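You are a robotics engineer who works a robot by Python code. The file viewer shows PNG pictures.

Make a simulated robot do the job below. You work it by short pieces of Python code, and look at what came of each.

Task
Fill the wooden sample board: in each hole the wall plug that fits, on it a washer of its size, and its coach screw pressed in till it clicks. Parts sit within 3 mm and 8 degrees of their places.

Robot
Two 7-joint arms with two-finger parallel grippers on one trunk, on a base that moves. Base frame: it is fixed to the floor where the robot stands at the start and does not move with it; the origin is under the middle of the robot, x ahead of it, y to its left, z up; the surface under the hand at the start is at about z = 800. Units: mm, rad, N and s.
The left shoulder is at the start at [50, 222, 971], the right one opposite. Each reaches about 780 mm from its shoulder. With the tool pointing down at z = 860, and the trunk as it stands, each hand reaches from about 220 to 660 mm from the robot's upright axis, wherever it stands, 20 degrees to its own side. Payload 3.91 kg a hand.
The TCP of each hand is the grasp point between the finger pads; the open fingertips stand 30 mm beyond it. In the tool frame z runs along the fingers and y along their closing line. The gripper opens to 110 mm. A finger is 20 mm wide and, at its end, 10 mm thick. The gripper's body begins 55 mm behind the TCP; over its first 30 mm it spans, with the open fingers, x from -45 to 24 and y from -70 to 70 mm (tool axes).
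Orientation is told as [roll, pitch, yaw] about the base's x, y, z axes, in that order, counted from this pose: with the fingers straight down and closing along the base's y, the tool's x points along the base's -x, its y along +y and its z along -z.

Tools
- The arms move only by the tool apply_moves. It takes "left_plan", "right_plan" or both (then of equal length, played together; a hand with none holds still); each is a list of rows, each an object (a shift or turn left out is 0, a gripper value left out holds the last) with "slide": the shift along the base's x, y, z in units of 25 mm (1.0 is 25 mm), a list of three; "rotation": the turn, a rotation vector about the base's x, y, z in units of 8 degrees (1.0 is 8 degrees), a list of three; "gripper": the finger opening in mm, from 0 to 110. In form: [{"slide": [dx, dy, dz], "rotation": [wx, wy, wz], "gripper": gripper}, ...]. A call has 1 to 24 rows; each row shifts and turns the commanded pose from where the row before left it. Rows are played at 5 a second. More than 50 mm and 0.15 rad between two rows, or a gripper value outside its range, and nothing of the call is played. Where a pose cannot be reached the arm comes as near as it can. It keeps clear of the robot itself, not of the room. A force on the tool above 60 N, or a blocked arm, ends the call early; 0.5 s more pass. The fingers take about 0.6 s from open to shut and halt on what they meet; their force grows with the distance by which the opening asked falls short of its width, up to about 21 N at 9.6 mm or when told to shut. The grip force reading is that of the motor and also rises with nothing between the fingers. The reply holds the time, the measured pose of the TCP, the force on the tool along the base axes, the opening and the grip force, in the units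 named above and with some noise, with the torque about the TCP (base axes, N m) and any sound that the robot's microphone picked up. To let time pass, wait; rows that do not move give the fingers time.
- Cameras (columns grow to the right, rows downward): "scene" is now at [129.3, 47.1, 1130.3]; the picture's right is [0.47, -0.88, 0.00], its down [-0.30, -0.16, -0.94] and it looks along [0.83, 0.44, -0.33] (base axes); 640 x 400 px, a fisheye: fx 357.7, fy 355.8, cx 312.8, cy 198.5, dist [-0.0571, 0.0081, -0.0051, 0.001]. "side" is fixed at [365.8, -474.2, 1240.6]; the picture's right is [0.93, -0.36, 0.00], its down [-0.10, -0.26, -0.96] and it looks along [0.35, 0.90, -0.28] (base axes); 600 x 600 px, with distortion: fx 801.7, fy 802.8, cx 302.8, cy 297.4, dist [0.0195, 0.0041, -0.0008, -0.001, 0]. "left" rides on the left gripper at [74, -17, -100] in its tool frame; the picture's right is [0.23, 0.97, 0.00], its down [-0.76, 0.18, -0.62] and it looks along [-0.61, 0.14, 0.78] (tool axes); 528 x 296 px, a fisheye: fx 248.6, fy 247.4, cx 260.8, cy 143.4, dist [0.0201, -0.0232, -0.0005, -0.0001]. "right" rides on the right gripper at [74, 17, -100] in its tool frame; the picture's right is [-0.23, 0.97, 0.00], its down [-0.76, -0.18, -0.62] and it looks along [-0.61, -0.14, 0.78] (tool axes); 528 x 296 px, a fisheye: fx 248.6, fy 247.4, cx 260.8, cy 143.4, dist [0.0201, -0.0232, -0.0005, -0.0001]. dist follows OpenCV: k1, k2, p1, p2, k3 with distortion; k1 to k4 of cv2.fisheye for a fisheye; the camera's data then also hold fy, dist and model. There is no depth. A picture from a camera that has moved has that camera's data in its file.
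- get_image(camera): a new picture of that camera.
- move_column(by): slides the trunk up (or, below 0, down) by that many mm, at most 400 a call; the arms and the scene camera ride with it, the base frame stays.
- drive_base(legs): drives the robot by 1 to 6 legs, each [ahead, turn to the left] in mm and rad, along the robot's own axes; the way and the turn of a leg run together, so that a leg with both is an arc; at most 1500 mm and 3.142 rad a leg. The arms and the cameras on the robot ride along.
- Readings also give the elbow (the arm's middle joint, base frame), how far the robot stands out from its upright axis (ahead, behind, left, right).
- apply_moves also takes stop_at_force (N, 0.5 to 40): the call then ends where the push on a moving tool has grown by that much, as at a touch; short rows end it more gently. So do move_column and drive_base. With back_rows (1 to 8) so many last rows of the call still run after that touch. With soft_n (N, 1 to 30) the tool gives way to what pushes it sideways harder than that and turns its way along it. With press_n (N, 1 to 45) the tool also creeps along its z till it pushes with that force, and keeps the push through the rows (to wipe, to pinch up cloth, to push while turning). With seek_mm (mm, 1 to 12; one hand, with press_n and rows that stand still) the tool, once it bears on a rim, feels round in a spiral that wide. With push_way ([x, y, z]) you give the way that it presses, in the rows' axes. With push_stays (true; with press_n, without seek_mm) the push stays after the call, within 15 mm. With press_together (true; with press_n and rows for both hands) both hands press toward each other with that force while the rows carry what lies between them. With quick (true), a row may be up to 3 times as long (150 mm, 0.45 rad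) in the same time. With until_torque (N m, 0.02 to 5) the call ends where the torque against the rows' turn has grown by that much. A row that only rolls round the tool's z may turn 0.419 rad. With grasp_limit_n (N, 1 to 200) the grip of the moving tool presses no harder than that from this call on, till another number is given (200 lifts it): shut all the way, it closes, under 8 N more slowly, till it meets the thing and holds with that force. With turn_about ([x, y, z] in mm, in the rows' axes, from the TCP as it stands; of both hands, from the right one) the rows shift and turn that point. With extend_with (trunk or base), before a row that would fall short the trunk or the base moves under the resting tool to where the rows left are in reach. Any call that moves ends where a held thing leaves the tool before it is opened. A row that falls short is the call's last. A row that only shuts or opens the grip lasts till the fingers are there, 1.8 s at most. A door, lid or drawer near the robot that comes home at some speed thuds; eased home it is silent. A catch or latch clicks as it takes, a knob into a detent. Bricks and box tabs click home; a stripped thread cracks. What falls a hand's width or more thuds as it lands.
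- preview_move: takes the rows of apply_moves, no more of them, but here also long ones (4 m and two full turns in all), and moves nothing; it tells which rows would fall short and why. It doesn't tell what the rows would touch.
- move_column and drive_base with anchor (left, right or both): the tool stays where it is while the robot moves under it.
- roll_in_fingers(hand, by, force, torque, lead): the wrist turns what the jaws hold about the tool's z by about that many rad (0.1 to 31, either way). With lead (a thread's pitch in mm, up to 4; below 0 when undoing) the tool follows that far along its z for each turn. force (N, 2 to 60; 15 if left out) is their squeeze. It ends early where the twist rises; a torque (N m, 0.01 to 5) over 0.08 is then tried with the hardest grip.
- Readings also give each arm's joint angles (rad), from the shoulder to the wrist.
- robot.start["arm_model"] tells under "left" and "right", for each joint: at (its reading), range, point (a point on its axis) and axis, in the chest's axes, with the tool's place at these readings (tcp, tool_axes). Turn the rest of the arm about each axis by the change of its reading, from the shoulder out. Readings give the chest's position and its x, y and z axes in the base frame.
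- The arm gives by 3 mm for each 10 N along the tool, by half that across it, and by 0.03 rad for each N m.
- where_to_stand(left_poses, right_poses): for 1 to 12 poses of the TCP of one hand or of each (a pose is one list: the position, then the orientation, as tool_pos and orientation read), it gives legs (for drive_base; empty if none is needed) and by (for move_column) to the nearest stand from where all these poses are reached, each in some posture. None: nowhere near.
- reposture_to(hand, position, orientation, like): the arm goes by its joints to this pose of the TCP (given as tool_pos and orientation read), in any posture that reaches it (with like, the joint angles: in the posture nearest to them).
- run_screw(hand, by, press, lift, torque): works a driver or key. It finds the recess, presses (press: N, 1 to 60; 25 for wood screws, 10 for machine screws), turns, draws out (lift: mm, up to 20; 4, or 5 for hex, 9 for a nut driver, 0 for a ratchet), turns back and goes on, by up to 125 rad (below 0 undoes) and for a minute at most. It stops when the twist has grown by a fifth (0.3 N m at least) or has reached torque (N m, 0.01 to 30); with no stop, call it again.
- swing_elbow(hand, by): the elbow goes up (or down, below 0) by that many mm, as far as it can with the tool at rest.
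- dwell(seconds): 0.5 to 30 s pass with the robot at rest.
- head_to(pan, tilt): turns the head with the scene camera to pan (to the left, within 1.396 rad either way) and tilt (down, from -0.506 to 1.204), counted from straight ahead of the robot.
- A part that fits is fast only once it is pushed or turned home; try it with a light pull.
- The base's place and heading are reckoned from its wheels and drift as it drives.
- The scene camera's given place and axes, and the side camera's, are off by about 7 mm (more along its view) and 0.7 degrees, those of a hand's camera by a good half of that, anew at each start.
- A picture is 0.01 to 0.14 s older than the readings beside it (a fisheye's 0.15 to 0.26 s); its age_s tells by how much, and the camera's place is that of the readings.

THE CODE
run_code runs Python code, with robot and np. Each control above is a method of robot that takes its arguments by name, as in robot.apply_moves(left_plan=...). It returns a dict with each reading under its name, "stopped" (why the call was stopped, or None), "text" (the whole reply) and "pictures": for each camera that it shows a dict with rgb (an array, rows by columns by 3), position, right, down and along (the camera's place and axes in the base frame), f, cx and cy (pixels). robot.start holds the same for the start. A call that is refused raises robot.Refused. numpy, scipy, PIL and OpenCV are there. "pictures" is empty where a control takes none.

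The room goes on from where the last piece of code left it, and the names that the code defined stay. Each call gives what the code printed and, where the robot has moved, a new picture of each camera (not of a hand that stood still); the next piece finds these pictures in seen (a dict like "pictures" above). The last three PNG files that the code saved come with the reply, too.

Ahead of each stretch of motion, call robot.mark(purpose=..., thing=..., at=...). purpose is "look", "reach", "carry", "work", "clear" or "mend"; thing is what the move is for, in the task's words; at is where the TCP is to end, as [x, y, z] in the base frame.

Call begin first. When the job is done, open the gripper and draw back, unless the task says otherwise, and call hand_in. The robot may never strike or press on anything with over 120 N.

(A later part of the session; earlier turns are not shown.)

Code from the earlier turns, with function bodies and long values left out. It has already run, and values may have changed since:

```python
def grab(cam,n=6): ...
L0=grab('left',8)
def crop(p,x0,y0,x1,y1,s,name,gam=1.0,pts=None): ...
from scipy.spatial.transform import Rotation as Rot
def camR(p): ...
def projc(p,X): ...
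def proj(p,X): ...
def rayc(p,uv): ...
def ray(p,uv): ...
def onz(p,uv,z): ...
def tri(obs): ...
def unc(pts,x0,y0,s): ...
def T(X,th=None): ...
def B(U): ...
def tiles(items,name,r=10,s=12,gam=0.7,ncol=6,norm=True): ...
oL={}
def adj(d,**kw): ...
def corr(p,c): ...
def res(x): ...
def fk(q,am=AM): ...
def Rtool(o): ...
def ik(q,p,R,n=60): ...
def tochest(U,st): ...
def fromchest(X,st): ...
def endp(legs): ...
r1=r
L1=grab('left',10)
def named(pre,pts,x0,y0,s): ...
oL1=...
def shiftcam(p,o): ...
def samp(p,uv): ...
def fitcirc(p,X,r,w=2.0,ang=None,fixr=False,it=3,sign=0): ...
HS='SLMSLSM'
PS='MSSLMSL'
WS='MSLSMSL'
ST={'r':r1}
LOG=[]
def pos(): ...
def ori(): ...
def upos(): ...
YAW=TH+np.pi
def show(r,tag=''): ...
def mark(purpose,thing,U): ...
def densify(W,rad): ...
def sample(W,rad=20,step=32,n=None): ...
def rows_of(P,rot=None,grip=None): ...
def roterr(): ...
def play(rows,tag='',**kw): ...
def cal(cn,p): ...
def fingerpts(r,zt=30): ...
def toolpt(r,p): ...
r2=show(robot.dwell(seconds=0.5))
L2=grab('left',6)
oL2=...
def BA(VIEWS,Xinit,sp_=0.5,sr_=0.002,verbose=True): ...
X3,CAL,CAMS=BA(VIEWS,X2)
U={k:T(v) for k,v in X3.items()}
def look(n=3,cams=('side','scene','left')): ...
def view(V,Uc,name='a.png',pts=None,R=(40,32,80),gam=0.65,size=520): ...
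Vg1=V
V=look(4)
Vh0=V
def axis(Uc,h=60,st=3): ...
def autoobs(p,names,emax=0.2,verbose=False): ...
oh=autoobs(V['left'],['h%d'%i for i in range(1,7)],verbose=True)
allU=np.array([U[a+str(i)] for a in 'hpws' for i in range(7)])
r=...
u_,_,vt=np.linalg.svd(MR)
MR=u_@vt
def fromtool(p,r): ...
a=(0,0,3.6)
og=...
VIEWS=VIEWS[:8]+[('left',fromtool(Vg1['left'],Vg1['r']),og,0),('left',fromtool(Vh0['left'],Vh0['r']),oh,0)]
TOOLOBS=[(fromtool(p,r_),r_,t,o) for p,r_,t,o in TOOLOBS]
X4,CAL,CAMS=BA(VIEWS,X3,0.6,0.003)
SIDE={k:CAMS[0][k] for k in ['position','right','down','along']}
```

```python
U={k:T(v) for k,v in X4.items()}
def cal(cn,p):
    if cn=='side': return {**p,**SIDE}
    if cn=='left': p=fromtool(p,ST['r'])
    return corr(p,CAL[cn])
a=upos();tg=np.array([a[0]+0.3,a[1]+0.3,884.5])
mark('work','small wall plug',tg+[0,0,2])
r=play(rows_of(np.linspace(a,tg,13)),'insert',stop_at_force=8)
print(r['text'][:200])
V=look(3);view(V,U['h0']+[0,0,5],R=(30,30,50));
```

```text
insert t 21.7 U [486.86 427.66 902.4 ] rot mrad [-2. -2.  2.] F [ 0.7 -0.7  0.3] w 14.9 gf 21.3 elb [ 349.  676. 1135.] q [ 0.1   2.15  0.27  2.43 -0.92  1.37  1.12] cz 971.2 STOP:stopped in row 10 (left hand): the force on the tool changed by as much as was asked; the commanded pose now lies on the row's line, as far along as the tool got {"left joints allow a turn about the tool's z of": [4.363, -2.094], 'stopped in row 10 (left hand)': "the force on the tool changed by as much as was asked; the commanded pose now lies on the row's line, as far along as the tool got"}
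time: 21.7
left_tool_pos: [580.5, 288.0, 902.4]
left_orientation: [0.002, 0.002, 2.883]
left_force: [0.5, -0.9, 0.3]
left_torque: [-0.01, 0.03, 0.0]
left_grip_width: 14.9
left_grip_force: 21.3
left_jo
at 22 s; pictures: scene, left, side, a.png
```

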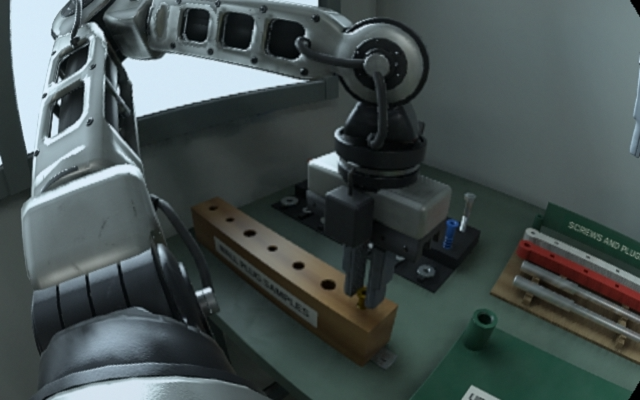

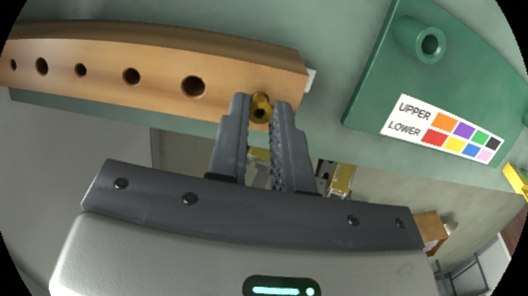

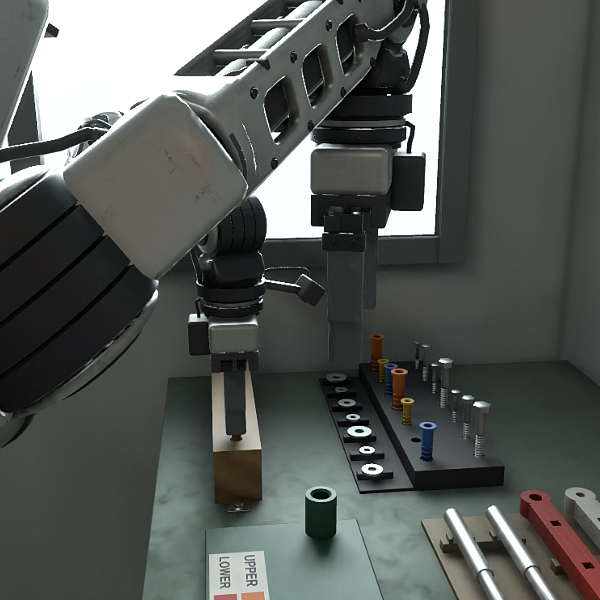

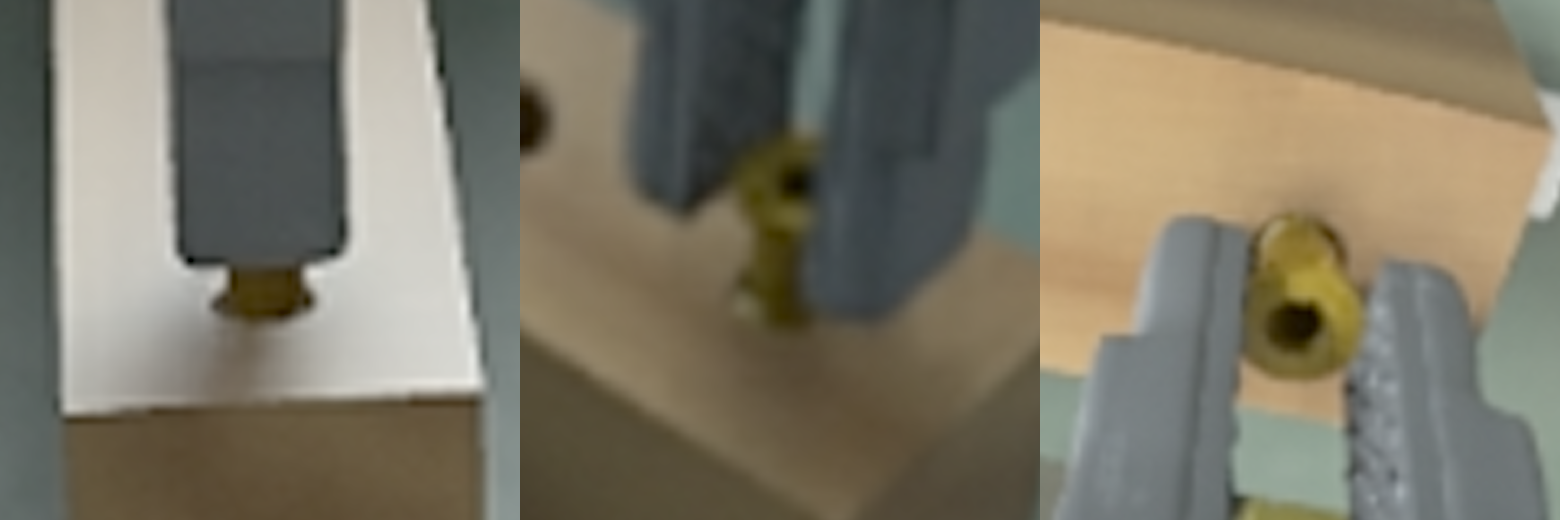

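```python
a=upos();tg=np.array([a[0]+0.3,a[1]-0.3,885.0])
r=play(rows_of(np.linspace(a,tg,6))+[{},{}],'press',stop_at_force=22)
V=look(3);view(V,U['h0']+[0,0,5],R=(30,30,50));
```

```text
press t 23.2 U [488.83 427.66 890.6 ] rot mrad [  2. -11.   2.] F [ 1.5 -0.7 12.7] w 15.0 gf 21.2 elb [ 352.  679. 1136.] q [ 0.07  2.14  0.25  2.45 -0.96  1.33  1.13] cz 969.9  {'left_mean force': [0.25, -0.23, 13.01], "left joints allow a turn about the tool's z of": [4.363, -2.094]}
at 23 s; pictures: scene, left, side, a.png
```

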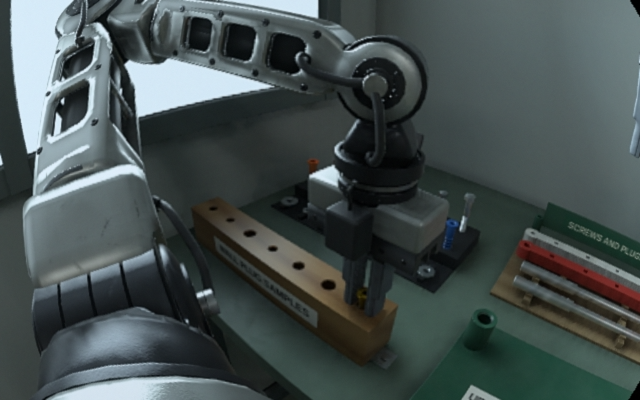

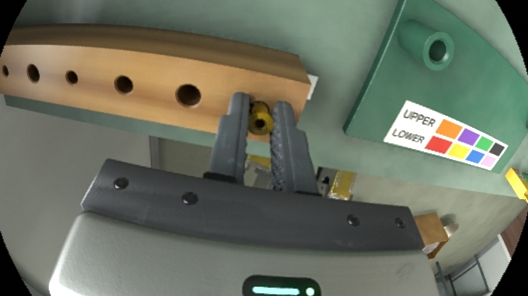

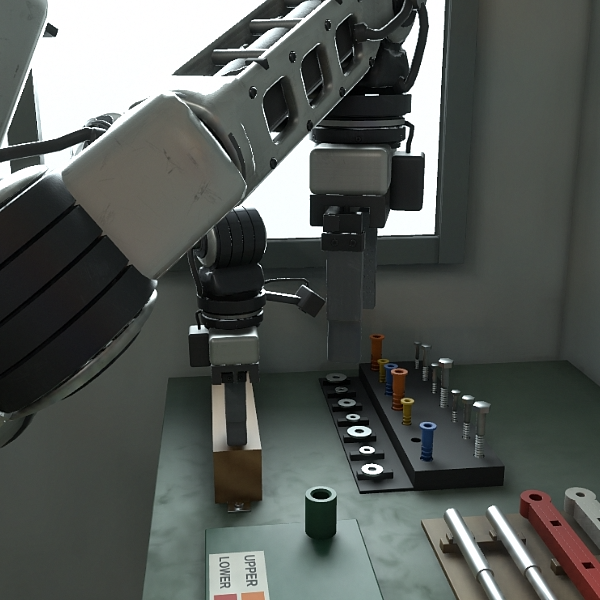

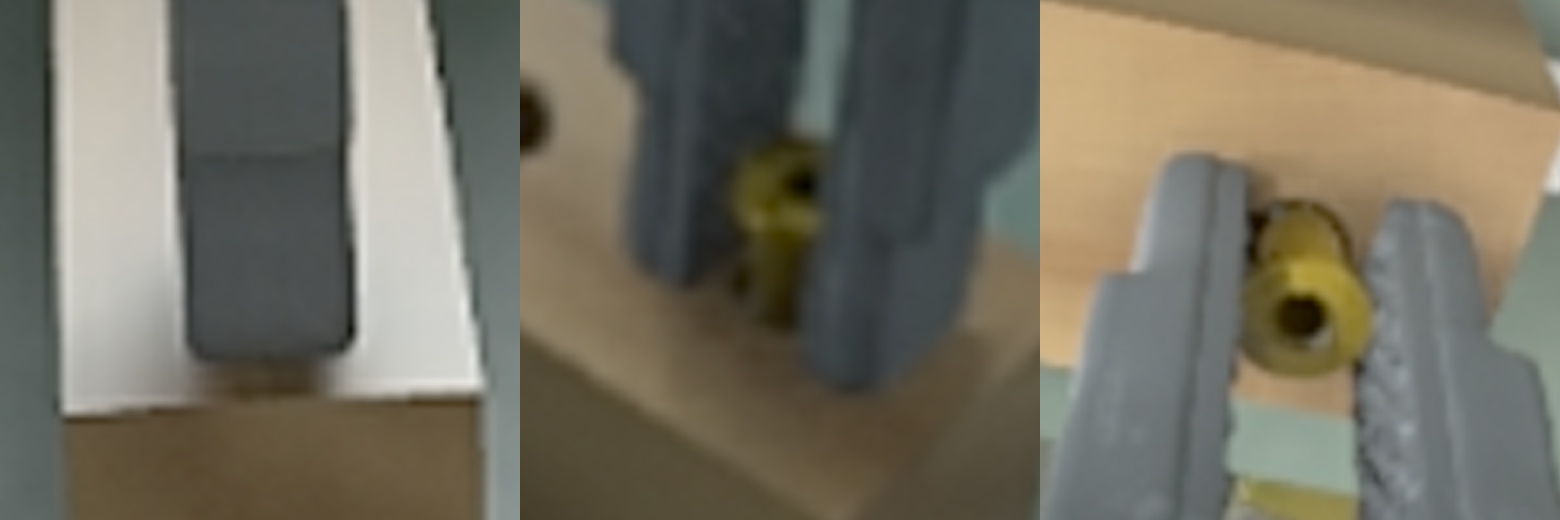

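```python
ST['cmd']=tg.copy()
def play(rows,tag='',**kw):
    r=show(robot.apply_moves(left_plan=rows,**kw),tag)
    if r['stopped'] or 'press_n' in kw or 'soft_n' in kw: ST['cmd']=upos()
    else: ST['cmd']=ST['cmd']+T(25*np.sum([x.get('slide',[0,0,0]) for x in rows],0))
    return r
def cmd(): return ST['cmd'].copy()
def show(r,tag=''):
    ST['r']=r;LOG.append((tag,{k:v for k,v in r.items() if k!='pictures'}))
    o=Rot.from_matrix(Rtool(r['left_orientation'])@Rtool([0,0,YAW]).T).as_rotvec()
    ex={k:v for k,v in r.items() if not k.startswith(('right','stopped','left joints allow')) and k not in robot.start}
    print(tag,'t',r['time'],'U',upos().round(1),'rot',(T(o)*1000).round(),'F',T(r['left_force']).round(1),'w',r['left_grip_width'],'gf',r['left_grip_force'],'elb',T(r['left_elbow']).round(),'q4',r['left_joint angles'][3],'cz',r['chest position'][2],'STOP:%s'%r['stopped'][:110] if r['stopped'] else '',ex or '')
    return r
a=cmd();tg=np.array([a[0]+0.3,a[1],911])
mark('reach','small wall plug',tg)
P=np.array([a,a+[0,0,5],a+[0,0,6],a+[0,0,7],a+[0,0,13],a+[0,0,21],tg])
r=play(rows_of(P,grip={0:26}),'release')
V=look(3);view(V,U['h0']+[0,0,10],R=(30,30,50),pts=axis(U['h0'],30));
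```

```text
release t 24.8 U [489.5 426.9 910.8] rot [ 1. -4.  2.] F [-0.4  0.9  0.1] w 26.0 gf 0.0 elb [ 348.  674. 1140.] q4 2.409 cz 970.5
at 25 s; pictures: scene, left, side, a.png
```

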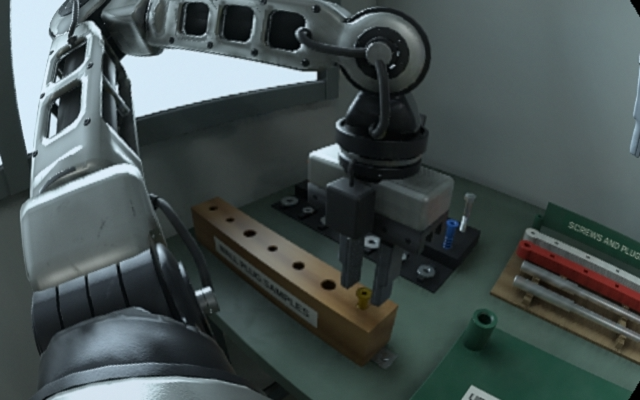

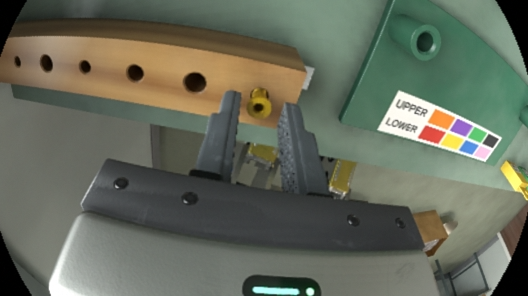

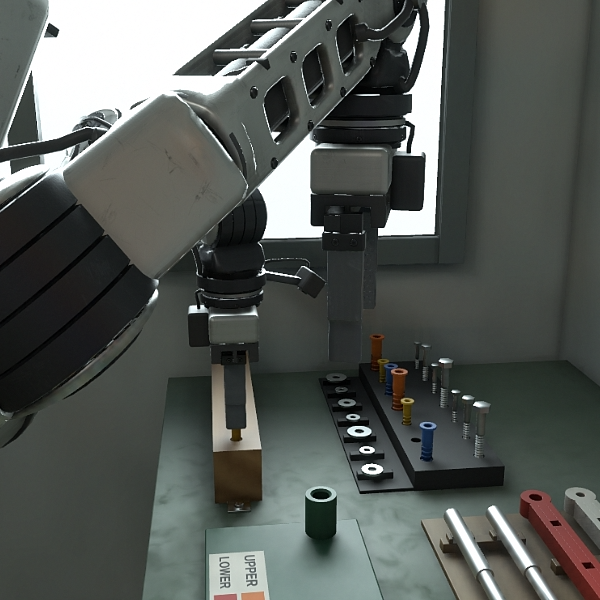

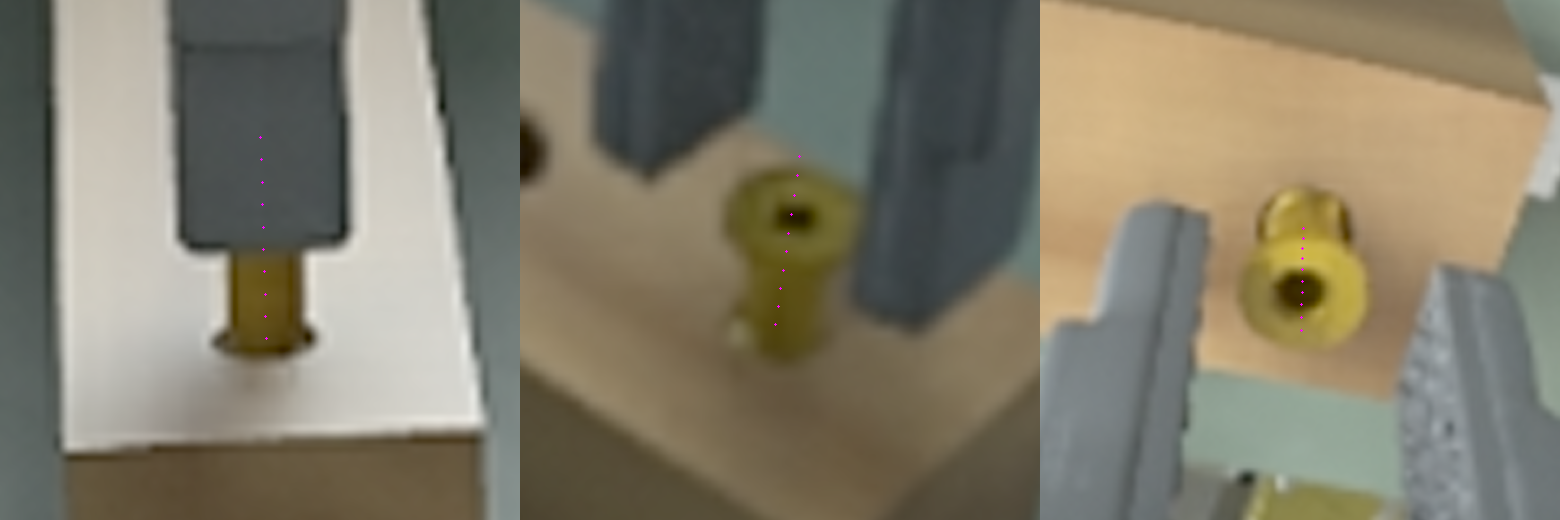

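```python
a=cmd();tg=np.array([a[0]-1.5,a[1],874])
mark('work','small wall plug',[tg[0],tg[1],889])
P=np.r_[[a],np.linspace(a+[-1.5,0,-4],tg,8)]
r=play([{'gripper':0}]+rows_of(P)+[{}],'press',stop_at_force=35)
V=look(3);view(V,U['h0']+[0,0,10],R=(30,30,50));
```

```text
press t 26.8 U [487.7 426.3 908.4] rot [ 0. -7.  2.] F [0.8 0.3 5.4] w 0.0 gf 16.5 elb [ 344.  674. 1144.] q4 2.417 cz 970.1 STOP:stopped in row 7 (left hand): the force on the tool changed by as much as was asked; the commanded pose now li
at 27 s; pictures: scene, left, side, a.png
```

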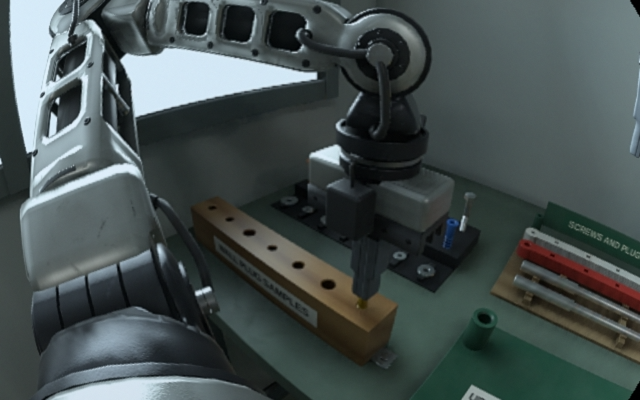

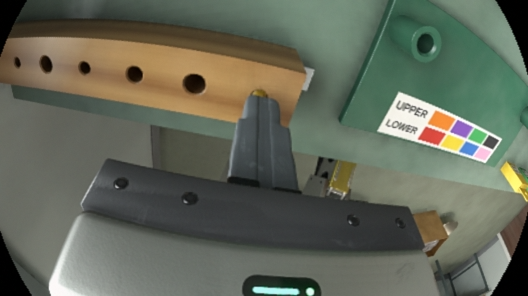

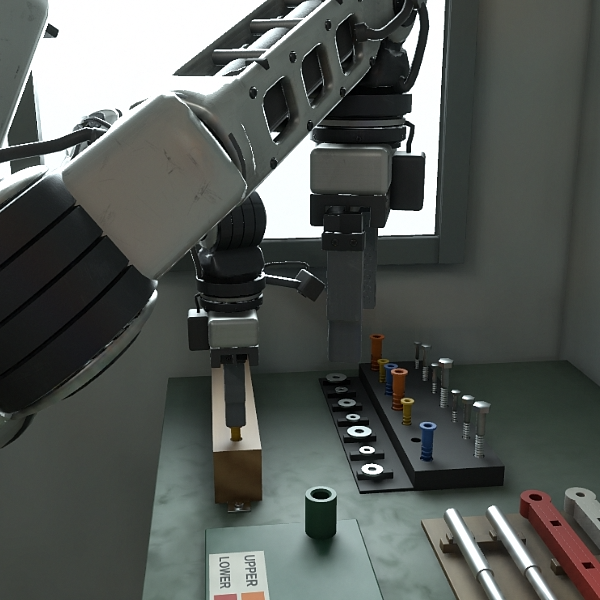

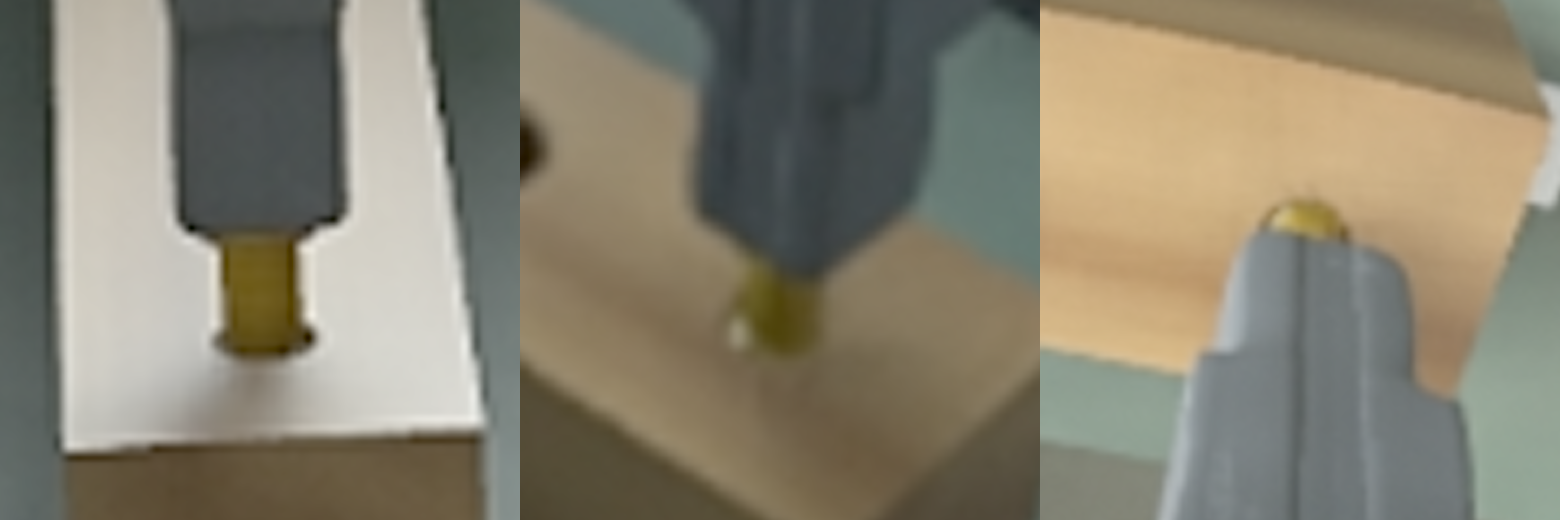

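```python
ST['cmd']=upos()-[0.5,0,1.5]
a=cmd();tg=U['p3']+[0,0,27.3];hv=tg+[0,0,14]
mark('reach','large wall plug',tg)
P=sample([a,[a[0],a[1],945],[tg[0],tg[1],945],hv],rad=[(35,80),(80,30)],step=40)
r=play(rows_of(P,grip={3:40}),'hover')
d=tg-upos();a=cmd()
r=play(rows_of(sample([a,a+d],n=3))+[{'gripper':0}],'grip');print(tg,cmd())
V=look(2);view(V,U['p3'],R=(30,30,50));
```

```text
hover t 29.5 U [698.5 567.2 910.8] rot [ 0. -2.  1.] F [-0.7  0.7 -0.8] w 39.9 gf 0.0 elb [ 420.  651. 1120.] q4 1.489 cz 970.5  
grip t 30.9 U [698.  564.4 898.7] rot [ 0. -4.  1.] F [ 0.7 -0.1 -0.1] w 20.1 gf 21.7 elb [ 421.  655. 1115.] q4 1.515 cz 970.5  
[698.03 565.22 898.  ] [697.58 563.24 899.19]
at 31 s; pictures: scene, left, side, a.png
```

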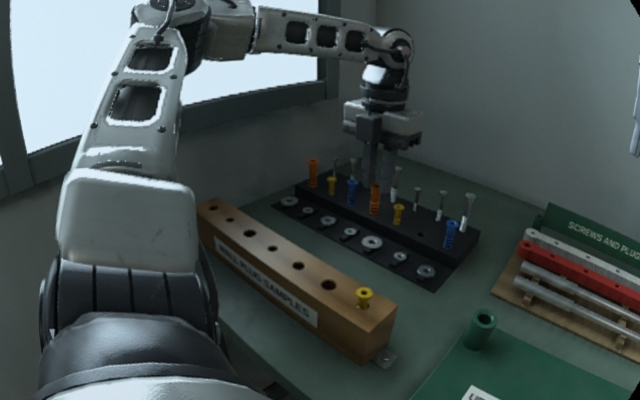

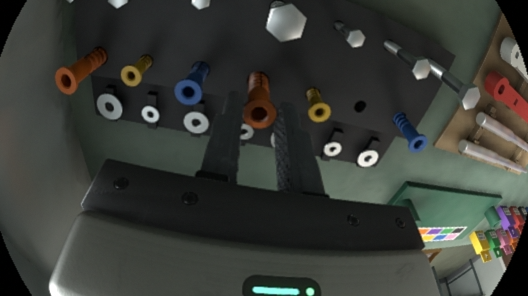

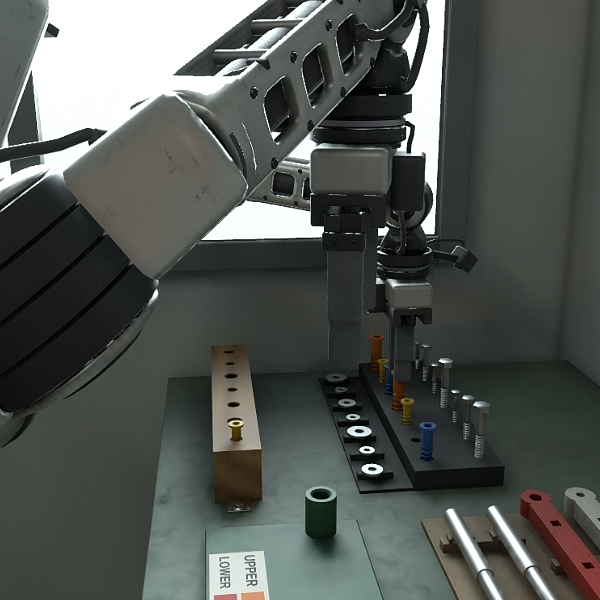

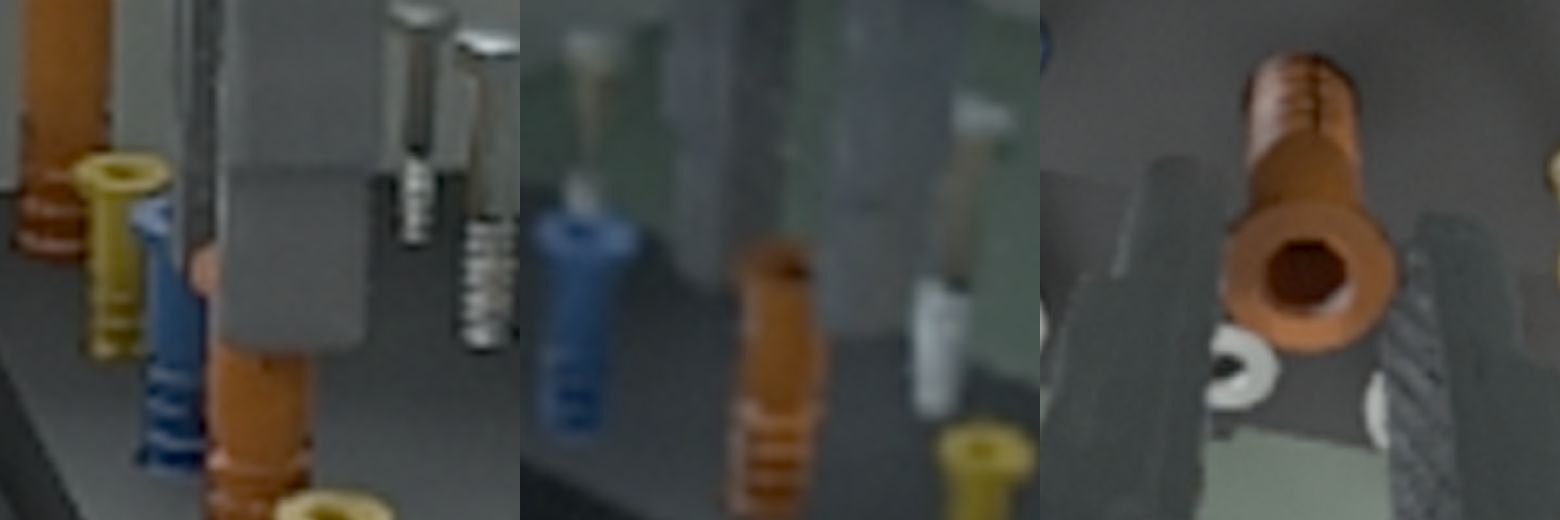

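```python
ST['cmd']=cmd()+[0,1.2,-0.5]
def carry(tg,lift=24,top=None,step=40):
    a=cmd();top=max(tg[2]+20,a[2]+lift+20) if top is None else top
    P=sample([a,a+[0,0,lift],[a[0],a[1],top],[tg[0],tg[1],top],tg],rad=[0,(60,70),(70,top-tg[2])],step=step)
    return play(rows_of(P)+[{}],'carry')
tg=U['h1']+[1,0,0];tg[2]=963
mark('carry','large wall plug',[tg[0],tg[1],903])
r=carry(tg);print(tg)
V=look(3);view(V,U['h1']+[0,0,30],pts=axis(U['h1'],81,5),R=(42,42,50));
```

```text
carry t 33.9 U [488.4 471.  962.1] rot [ 0. -4.  1.] F [-0.1 -0.  -0.1] w 20.1 gf 21.4 elb [ 316.  701. 1111.] q4 2.286 cz 971.9  
[488.84 473.01 963.  ]
at 34 s; pictures: scene, left, side, a.png
```

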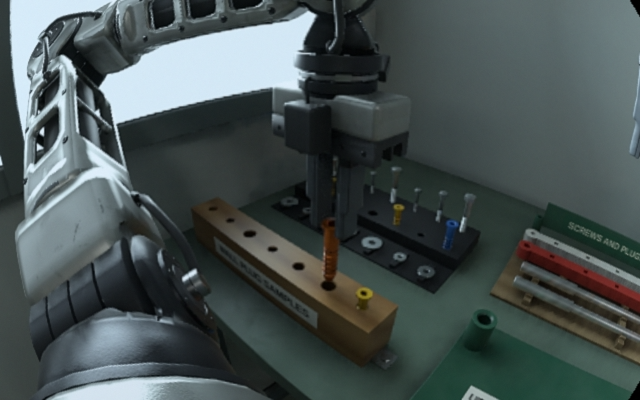

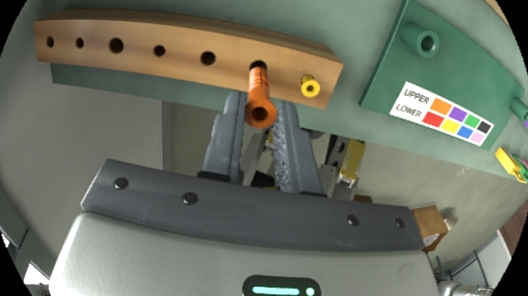

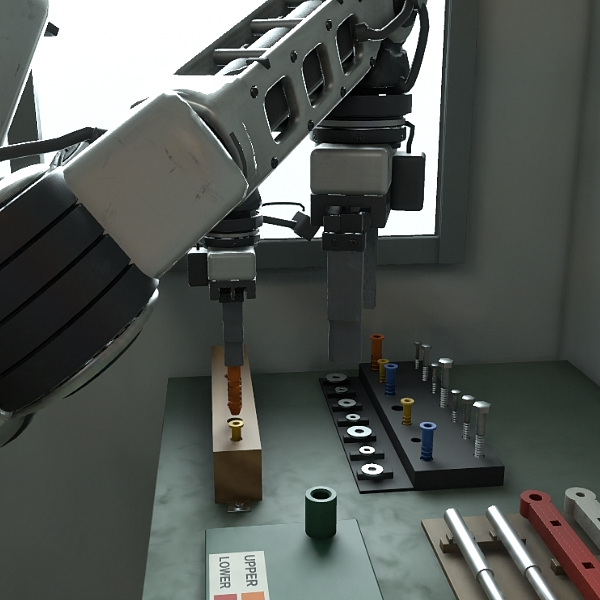

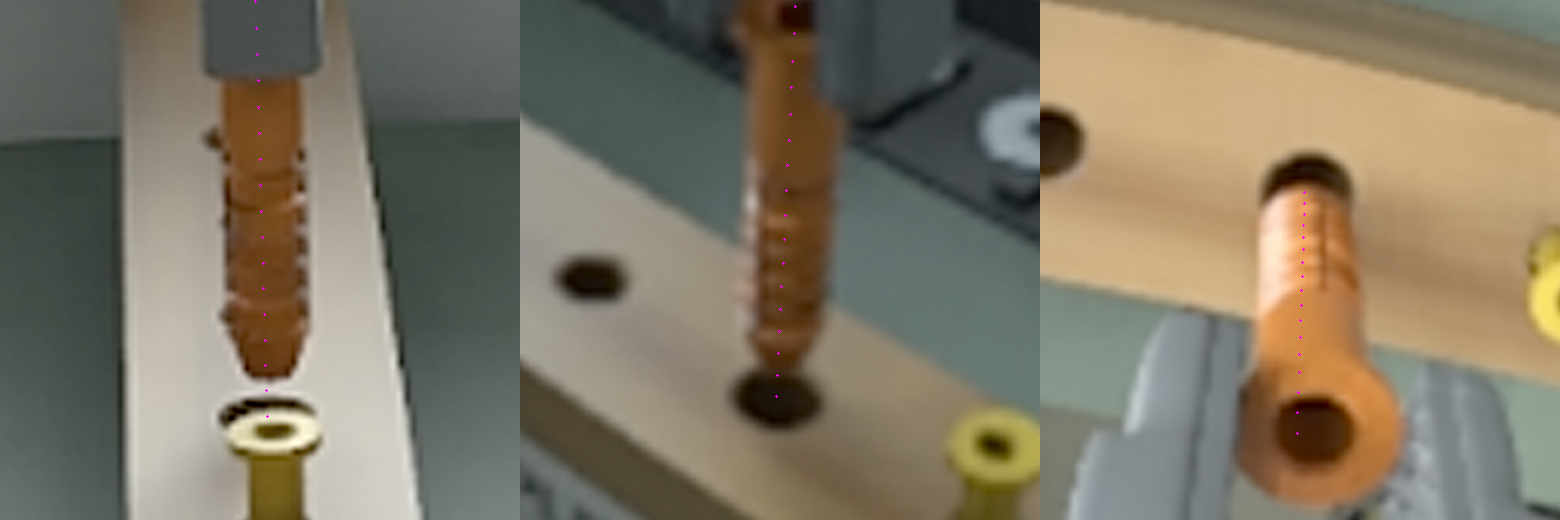

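```python
def chest(r): return np.array(r['chest position']),np.array(r['chest axes']).T
def simq(q,pts,r=None):
    c,Rc=chest(r or ST['r']);out=[]
    for p in pts:
        q,e=ik(q,Rc.T@(B(p)-c),Rc.T@Rtool([0,0,YAW]),10);out.append(np.r_[T(c+Rc@fk(q)[2][3]),e])
    return q,np.array(out)
prev=None
for tag,l in LOG[1:]:
    q=np.array(l['left_joint angles']);p=T(l['left_tool_pos'])
    if prev is not None:
        qs,o=simq(prev[0],np.linspace(prev[1],p,30),l)
        print(tag,l['time'],p.round(),q,qs,T(l['left_elbow']).round(),o[-1].round(),l['stands out'][2])
    prev=(q,p)
print(T(X4['m1']),T(X4['m2']),T(X4['wi']))
```

```text
grip p1 16.2 [698. 473. 878.] [-0.52  2.34  0.33  1.63 -0.91  1.25  0.56] [-0.54  2.35  0.33  1.62 -0.91  1.26  0.55] [ 452.  607. 1146.] [ 453.  606. 1145.    0.] 501.0
over h0 19.1 [487. 427. 943.] [ 0.15  2.17  0.35  2.34 -0.81  1.48  1.07] [ 0.19  2.28  0.26  2.34 -0.75  1.39  0.99] [ 333.  671. 1146.] [ 319.  658. 1170.    0.] 537.0
insert 21.7 [487. 428. 902.] [ 0.1   2.15  0.27  2.43 -0.92  1.37  1.12] [ 0.09  2.14  0.28  2.43 -0.92  1.37  1.12] [ 349.  676. 1135.] [ 347.  676. 1138.    0.] 542.0
press 23.2 [489. 428. 891.] [ 0.07  2.14  0.25  2.45 -0.96  1.33  1.13] [ 0.07  2.14  0.26  2.44 -0.96  1.34  1.12] [ 352.  679. 1136.] [ 352.  676. 1136.    0.] 543.0
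release 24.8 [490. 427. 911.] [ 0.11  2.16  0.29  2.41 -0.89  1.39  1.1 ] [ 0.1   2.16  0.29  2.41 -0.89  1.39  1.1 ] [ 348.  674. 1140.] [ 347.  675. 1141.    0.] 540.0
press 26.8 [488. 426. 908.] [ 0.11  2.16  0.28  2.42 -0.9   1.38  1.11] [ 0.1   2.16  0.29  2.41 -0.89  1.38  1.11] [ 344.  674. 1144.] [ 346.  675. 1141.    0.] 540.0
hover 29.5 [698. 567. 911.] [-0.39  2.16  0.29  1.49 -1.02  1.47  0.36] [-0.39  2.15  0.29  1.49 -1.02  1.47  0.36] [ 420.  651. 1120.] [ 424.  654. 1119.    0.] 532.0
grip 30.9 [698. 564. 899.] [-0.4   2.15  0.28  1.51 -1.03  1.43  0.38] [-0.4   2.15  0.28  1.51 -1.03  1.44  0.38] [ 421.  655. 1115.] [ 425.  654. 1117.    0.] 534.0
carry 33.9 [488. 471. 962.] [ 0.38  2.05  0.18  2.29 -0.85  1.67  0.98] [ 0.38  2.1   0.15  2.29 -0.83  1.63  0.95] [ 316.  701. 1111.] [ 309.  695. 1122.    0.] 559.0
[248.87 800.58 995.74] [204.94 805.04 993.26] [802.07 793.19 996.8 ]
at 34 s; pictures: none, as the robot has not moved
```

```python
r=show(robot.swing_elbow(hand='left',by=130),'swing');print(r['left_joint angles'])
q=np.array(r['left_joint angles']);p=upos()
for s_,h_ in [('p0','h2'),('p2','h3'),('p6','h4'),('p5','h5'),('p4','h6'),('w4','h6'),('w5','h5'),('w6','h4'),('w3','h3'),('w0','h2'),('w2','h1'),('w1','h0'),('s2','h0'),('s0','h1'),('s1','h2'),('s4','h3'),('s3','h4'),('s6','h5'),('s5','h6')]:
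    a=U[s_]+[0,0,28];b=np.r_[U[h_][:2],905]
    P=sample([p,[p[0],p[1],945],[a[0],a[1],945],a,[a[0],a[1],970],[b[0],b[1],970],b],rad=[40,30,0,50,20],n=80)
    q,o=simq(q,P);p=b;print(s_,h_,q,o[:,1].max().round(),o[:,3].max().round(4))
```

```text
swing t 35.2 U [488.4 471.1 962. ] rot [ 0. -4.  1.] F [ 0.2 -0.  -0.7] w 20.1 gf 21.3 elb [ 252.  636. 1196.] q4 2.285 cz 971.4  {'left hand out of reach, approached as far as the arm can': 'row 1'}
[0.415, 2.491, -0.066, 2.285, -0.635, 1.367, 0.648]
p0 h2 [ 0.57  2.31 -0.37  2.38 -0.91  1.35  0.66] 680.0 0.0001
p2 h3 [ 0.75  2.29 -0.57  2.31 -1.    1.44  0.52] 693.0 0.0001
p6 h4 [ 0.9   2.28 -0.74  2.22 -1.07  1.53  0.38] 705.0 0.0001
p5 h5 [ 1.04  2.25 -0.87  2.1  -1.16  1.62  0.25] 717.0 0.0001
p4 h6 [ 1.17  2.21 -0.98  1.97 -1.25  1.72  0.12] 728.0 0.0001
w4 h6 [ 1.18  2.21 -0.98  1.97 -1.25  1.72  0.12] 731.0 0.0001
w5 h5 [ 1.15  2.2  -0.91  2.1  -1.2   1.71  0.29] 731.0 0.0001
w6 h4 [ 1.11  2.15 -0.81  2.22 -1.15  1.7   0.46] 731.0 0.0005
w3 h3 [ 1.07  2.04 -0.7   2.31 -1.12  1.72  0.67] 730.0 0.0001
w0 h2 [ 0.95  1.88 -0.5   2.38 -1.1   1.75  0.91] 731.0 0.0001
w2 h1 [ 0.36  1.74  0.15  2.42 -1.08  1.78  1.15] 731.0 0.0001
w1 h0 [ 0.03  2.05  0.38  2.43 -0.95  1.46  1.18] 722.0 0.0001
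s2 h0 [ 0.03  2.05  0.38  2.43 -0.95  1.45  1.18] 687.0 0.0001
s0 h1 [ 0.34  1.71  0.18  2.42 -1.08  1.8   1.17] 722.0 0.0001
s1 h2 [ 0.96  1.88 -0.5   2.38 -1.1   1.76  0.91] 731.0 0.0001
s4 h3 [ 1.06  2.05 -0.69  2.31 -1.12  1.71  0.67] 731.0 0.0001
s3 h4 [ 1.13  2.14 -0.82  2.22 -1.16  1.71  0.47] 731.0 0.0001
s6 h5 [ 1.15  2.2  -0.91  2.1  -1.2   1.71  0.29] 731.0 0.0001
s5 h6 [ 1.17  2.21 -0.98  1.97 -1.25  1.72  0.12] 730.0 0.0001
at 35 s; pictures: scene, side
```

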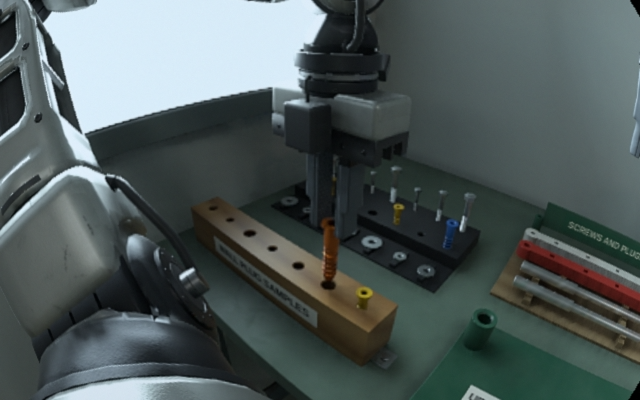

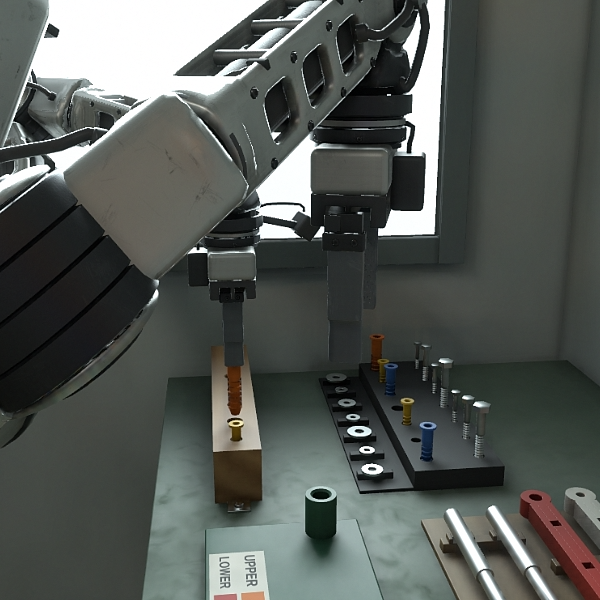

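```python
def guarded(dxy,zend,F,step=5,tag='insert',**kw):
    a=cmd();b=a+[dxy[0],dxy[1],-min(4,step)];e=np.array([b[0],b[1],zend]);n=min(23,max(1,int(np.ceil((b[2]-zend)/step))))
    r=play(rows_of(np.r_[[a],np.linspace(b,e,n+1)]),tag,stop_at_force=F,**kw)
    if r['stopped']: ST['cmd']=np.array([e[0],e[1],upos()[2]-0.3*max(0,r['left_force'][2])])
    return r
mark('carry','large wall plug',np.r_[U['h1'][:2],903])
r=guarded([-0.3,1.5],897,5)
V=look(2);view(V,U['h1']+[0,0,10],R=(30,30,50));
```

```text
insert t 38.7 U [489.3 474.5 901.7] rot [ 0. -4.  1.] F [ 0.3 -0.3  0.7] w 20.1 gf 20.7 elb [ 290.  678. 1152.] q4 2.421 cz 971.4 STOP:stopped in row 14 (left hand): the force on the tool changed by as much as was asked; the commanded pose now l
at 39 s; pictures: scene, left, side, a.png
```

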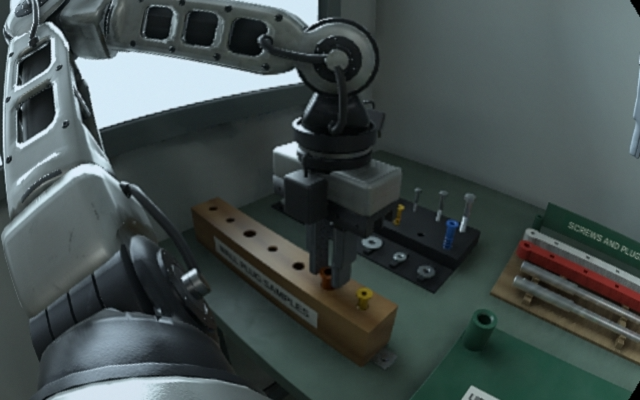

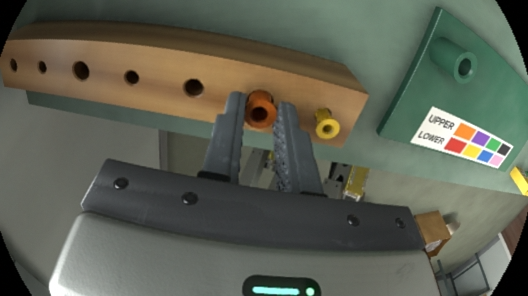

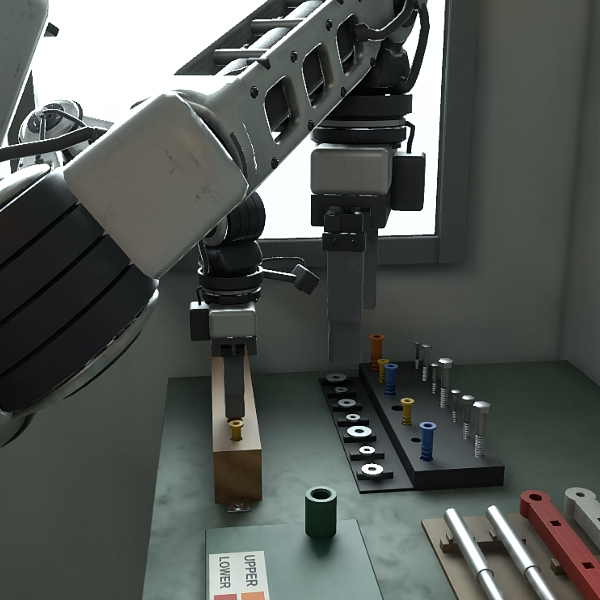

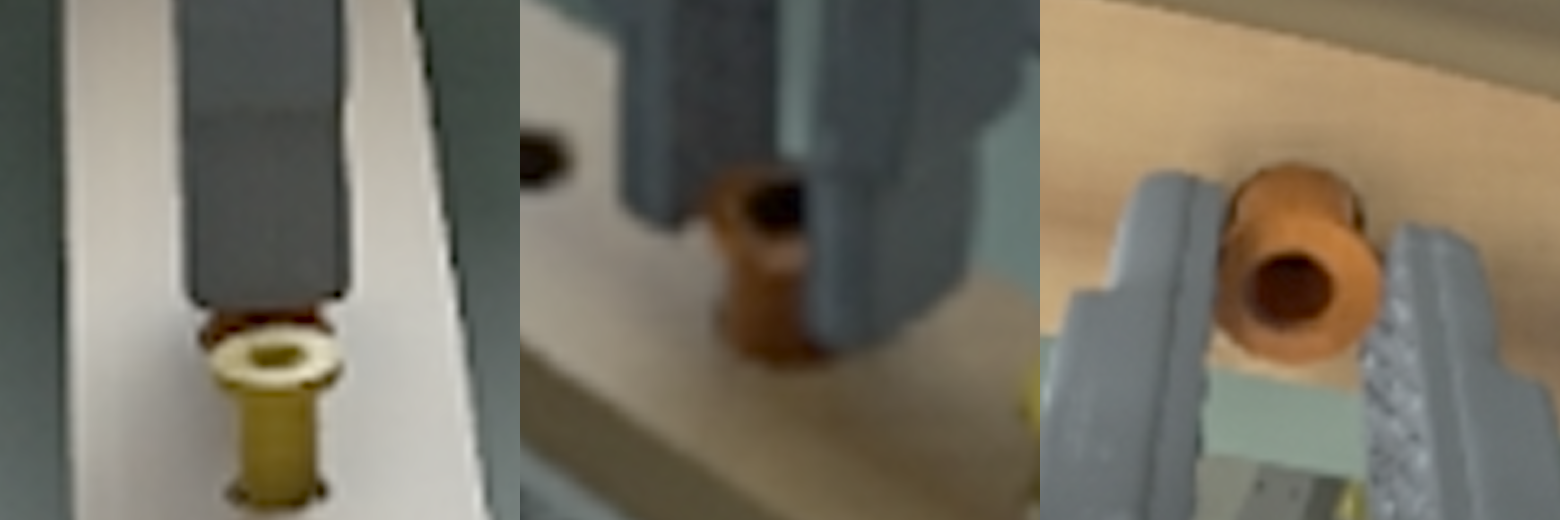

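```python
print(r['left_joint angles'])
def reach(tg,open1,open2,top=945,clear=10,hov=0,grip=True,step=40,**kw):
    a=cmd();e=tg+[0,0,hov]
    P=sample([a,a+[0,0,clear],[a[0],a[1],top],[tg[0],tg[1],top],e+[0,0,0 if hov else 10],e] if not hov else [a,a+[0,0,clear],[a[0],a[1],top],[tg[0],tg[1],top],e],
             rad=[0,(60,80),(80,60),0] if not hov else [0,(60,80),(80,60)],step=step)
    rows=rows_of(P,grip={4:open2} if abs(open2-open1)>=3 else None)
    if grip and not hov: rows+=[{},{'gripper':0}]
    return play(rows,'reach',**kw)
def release(thing,w):
    mark('clear',thing,upos());return play([{'gripper':w}],'release')
release('large wall plug',34)
tg=U['p0']+[-0.5,0,27.8]
mark('reach','medium wall plug',tg)
r=reach(tg,34,34);print(tg,r['left_joint angles'])
V=look(2);view(V,U['p0'],R=(30,30,50));
```

```text
[0.384, 2.255, -0.115, 2.421, -0.899, 1.318, 0.86]
release t 39.2 U [489.3 474.5 901.7] rot [ 0. -4.  1.] F [ 1.2 -0.4 -0.4] w 33.7 gf 0.1 elb [ 290.  678. 1152.] q4 2.421 cz 971.4  {'left_mean force': [0.2, -0.03, 0.34]}
reach t 42.3 U [697.3 425.6 889.4] rot [ 0. -4.  1.] F [ 0.5 -0.4  0.2] w 17.6 gf 20.7 elb [ 470.  594. 1139.] q4 1.62 cz 971.3  {'left_mean force': [-0.21, -0.2, 0.02]}
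[697.58 427.33 888.83] [-0.627, 2.367, 0.532, 1.62, -0.948, 1.318, 0.698]
at 42 s; pictures: scene, left, side, a.png
```

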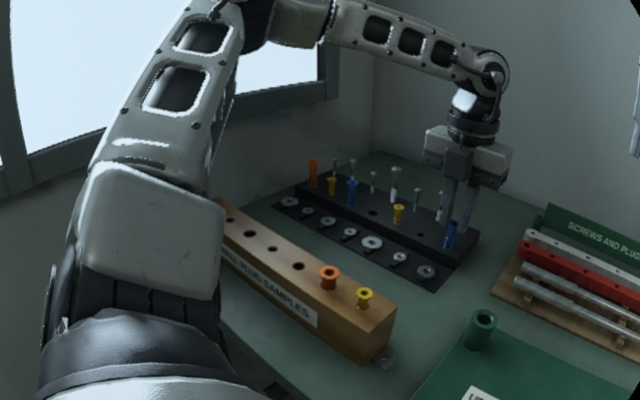

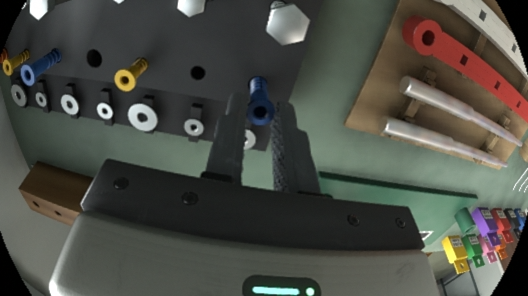

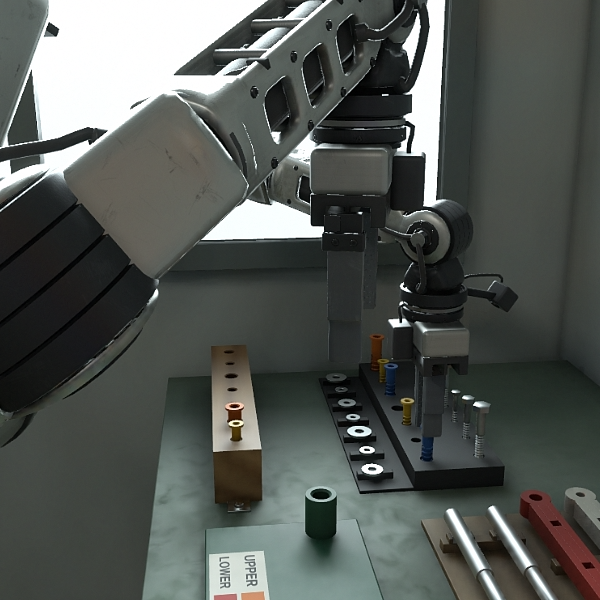

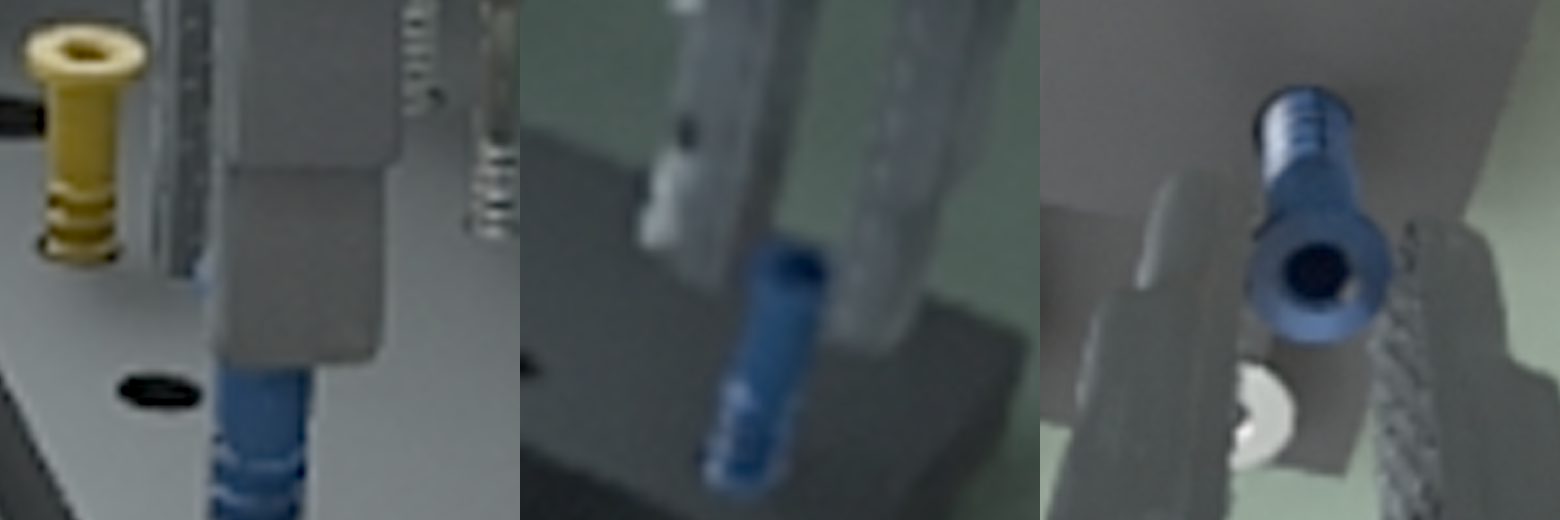

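```python
ST['cmd']=cmd()+[0,-0.8,0]
prev=None
for tag,l in LOG[-5:]:
    q=np.array(l['left_joint angles']);p=T(l['left_tool_pos'])
    if prev is not None:
        qs,o=simq(prev[0],np.linspace(prev[1],p,30) if tag!='reach' else sample([prev[1],np.r_[prev[1][:2],945],np.r_[p[:2],945],p],rad=60,n=40),l)
        print(tag,l['time'],p.round(),q,qs,T(l['left_elbow']).round(),o[-1].round(),l['stands out'][2])
    prev=(q,p)
def predict(W):
    q=np.array(ST['r']['left_joint angles']);p=upos()
    for w in W:
        q,o=simq(q,np.linspace(p,w,25));p=np.array(w,float);print('  pred',p.round(),o[-1,:3].round(),'max',o[:,1].max().round(),'q2 %.2f q4 %.2f'%(q[1],q[3]),'err %.4f'%o[:,3].max())
predict([upos()+[0,0,70],np.r_[U['h2'][:2],955],np.r_[U['h2'][:2],902]])
```

```text
swing 35.2 [488. 471. 962.] [ 0.41  2.49 -0.07  2.29 -0.64  1.37  0.65] [ 0.37  2.06  0.19  2.29 -0.84  1.67  0.98] [ 252.  636. 1196.] [ 318.  701. 1111.    0.] 474.0
insert 38.7 [489. 474. 902.] [ 0.38  2.25 -0.12  2.42 -0.9   1.32  0.86] [ 0.34  2.45 -0.17  2.42 -0.78  1.17  0.71] [ 290.  678. 1152.] [ 275.  640. 1192.    0.] 529.0
release 39.2 [489. 474. 902.] [ 0.38  2.25 -0.12  2.42 -0.9   1.32  0.86] [ 0.38  2.25 -0.12  2.42 -0.9   1.32  0.85] [ 290.  678. 1152.] [ 292.  677. 1151.    0.] 529.0
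reach 42.3 [697. 426. 889.] [-0.63  2.37  0.53  1.62 -0.95  1.32  0.7 ] [-0.55  2.49  0.34  1.62 -0.78  1.21  0.6 ] [ 470.  594. 1139.] [ 462.  569. 1167.    0.] 496.0
  pred [697. 426. 959.] [ 458.  587. 1158.] max 594.0 q2 2.41 q4 1.50 err 0.0001
  pred [488. 519. 955.] [ 338.  728. 1014.] max 728.0 q2 1.73 q4 2.27 err 0.0001
  pred [488. 519. 902.] [ 300.  730. 1033.] max 730.0 q2 1.88 q4 2.38 err 0.0001
at 42 s; pictures: none, as the robot has not moved
```

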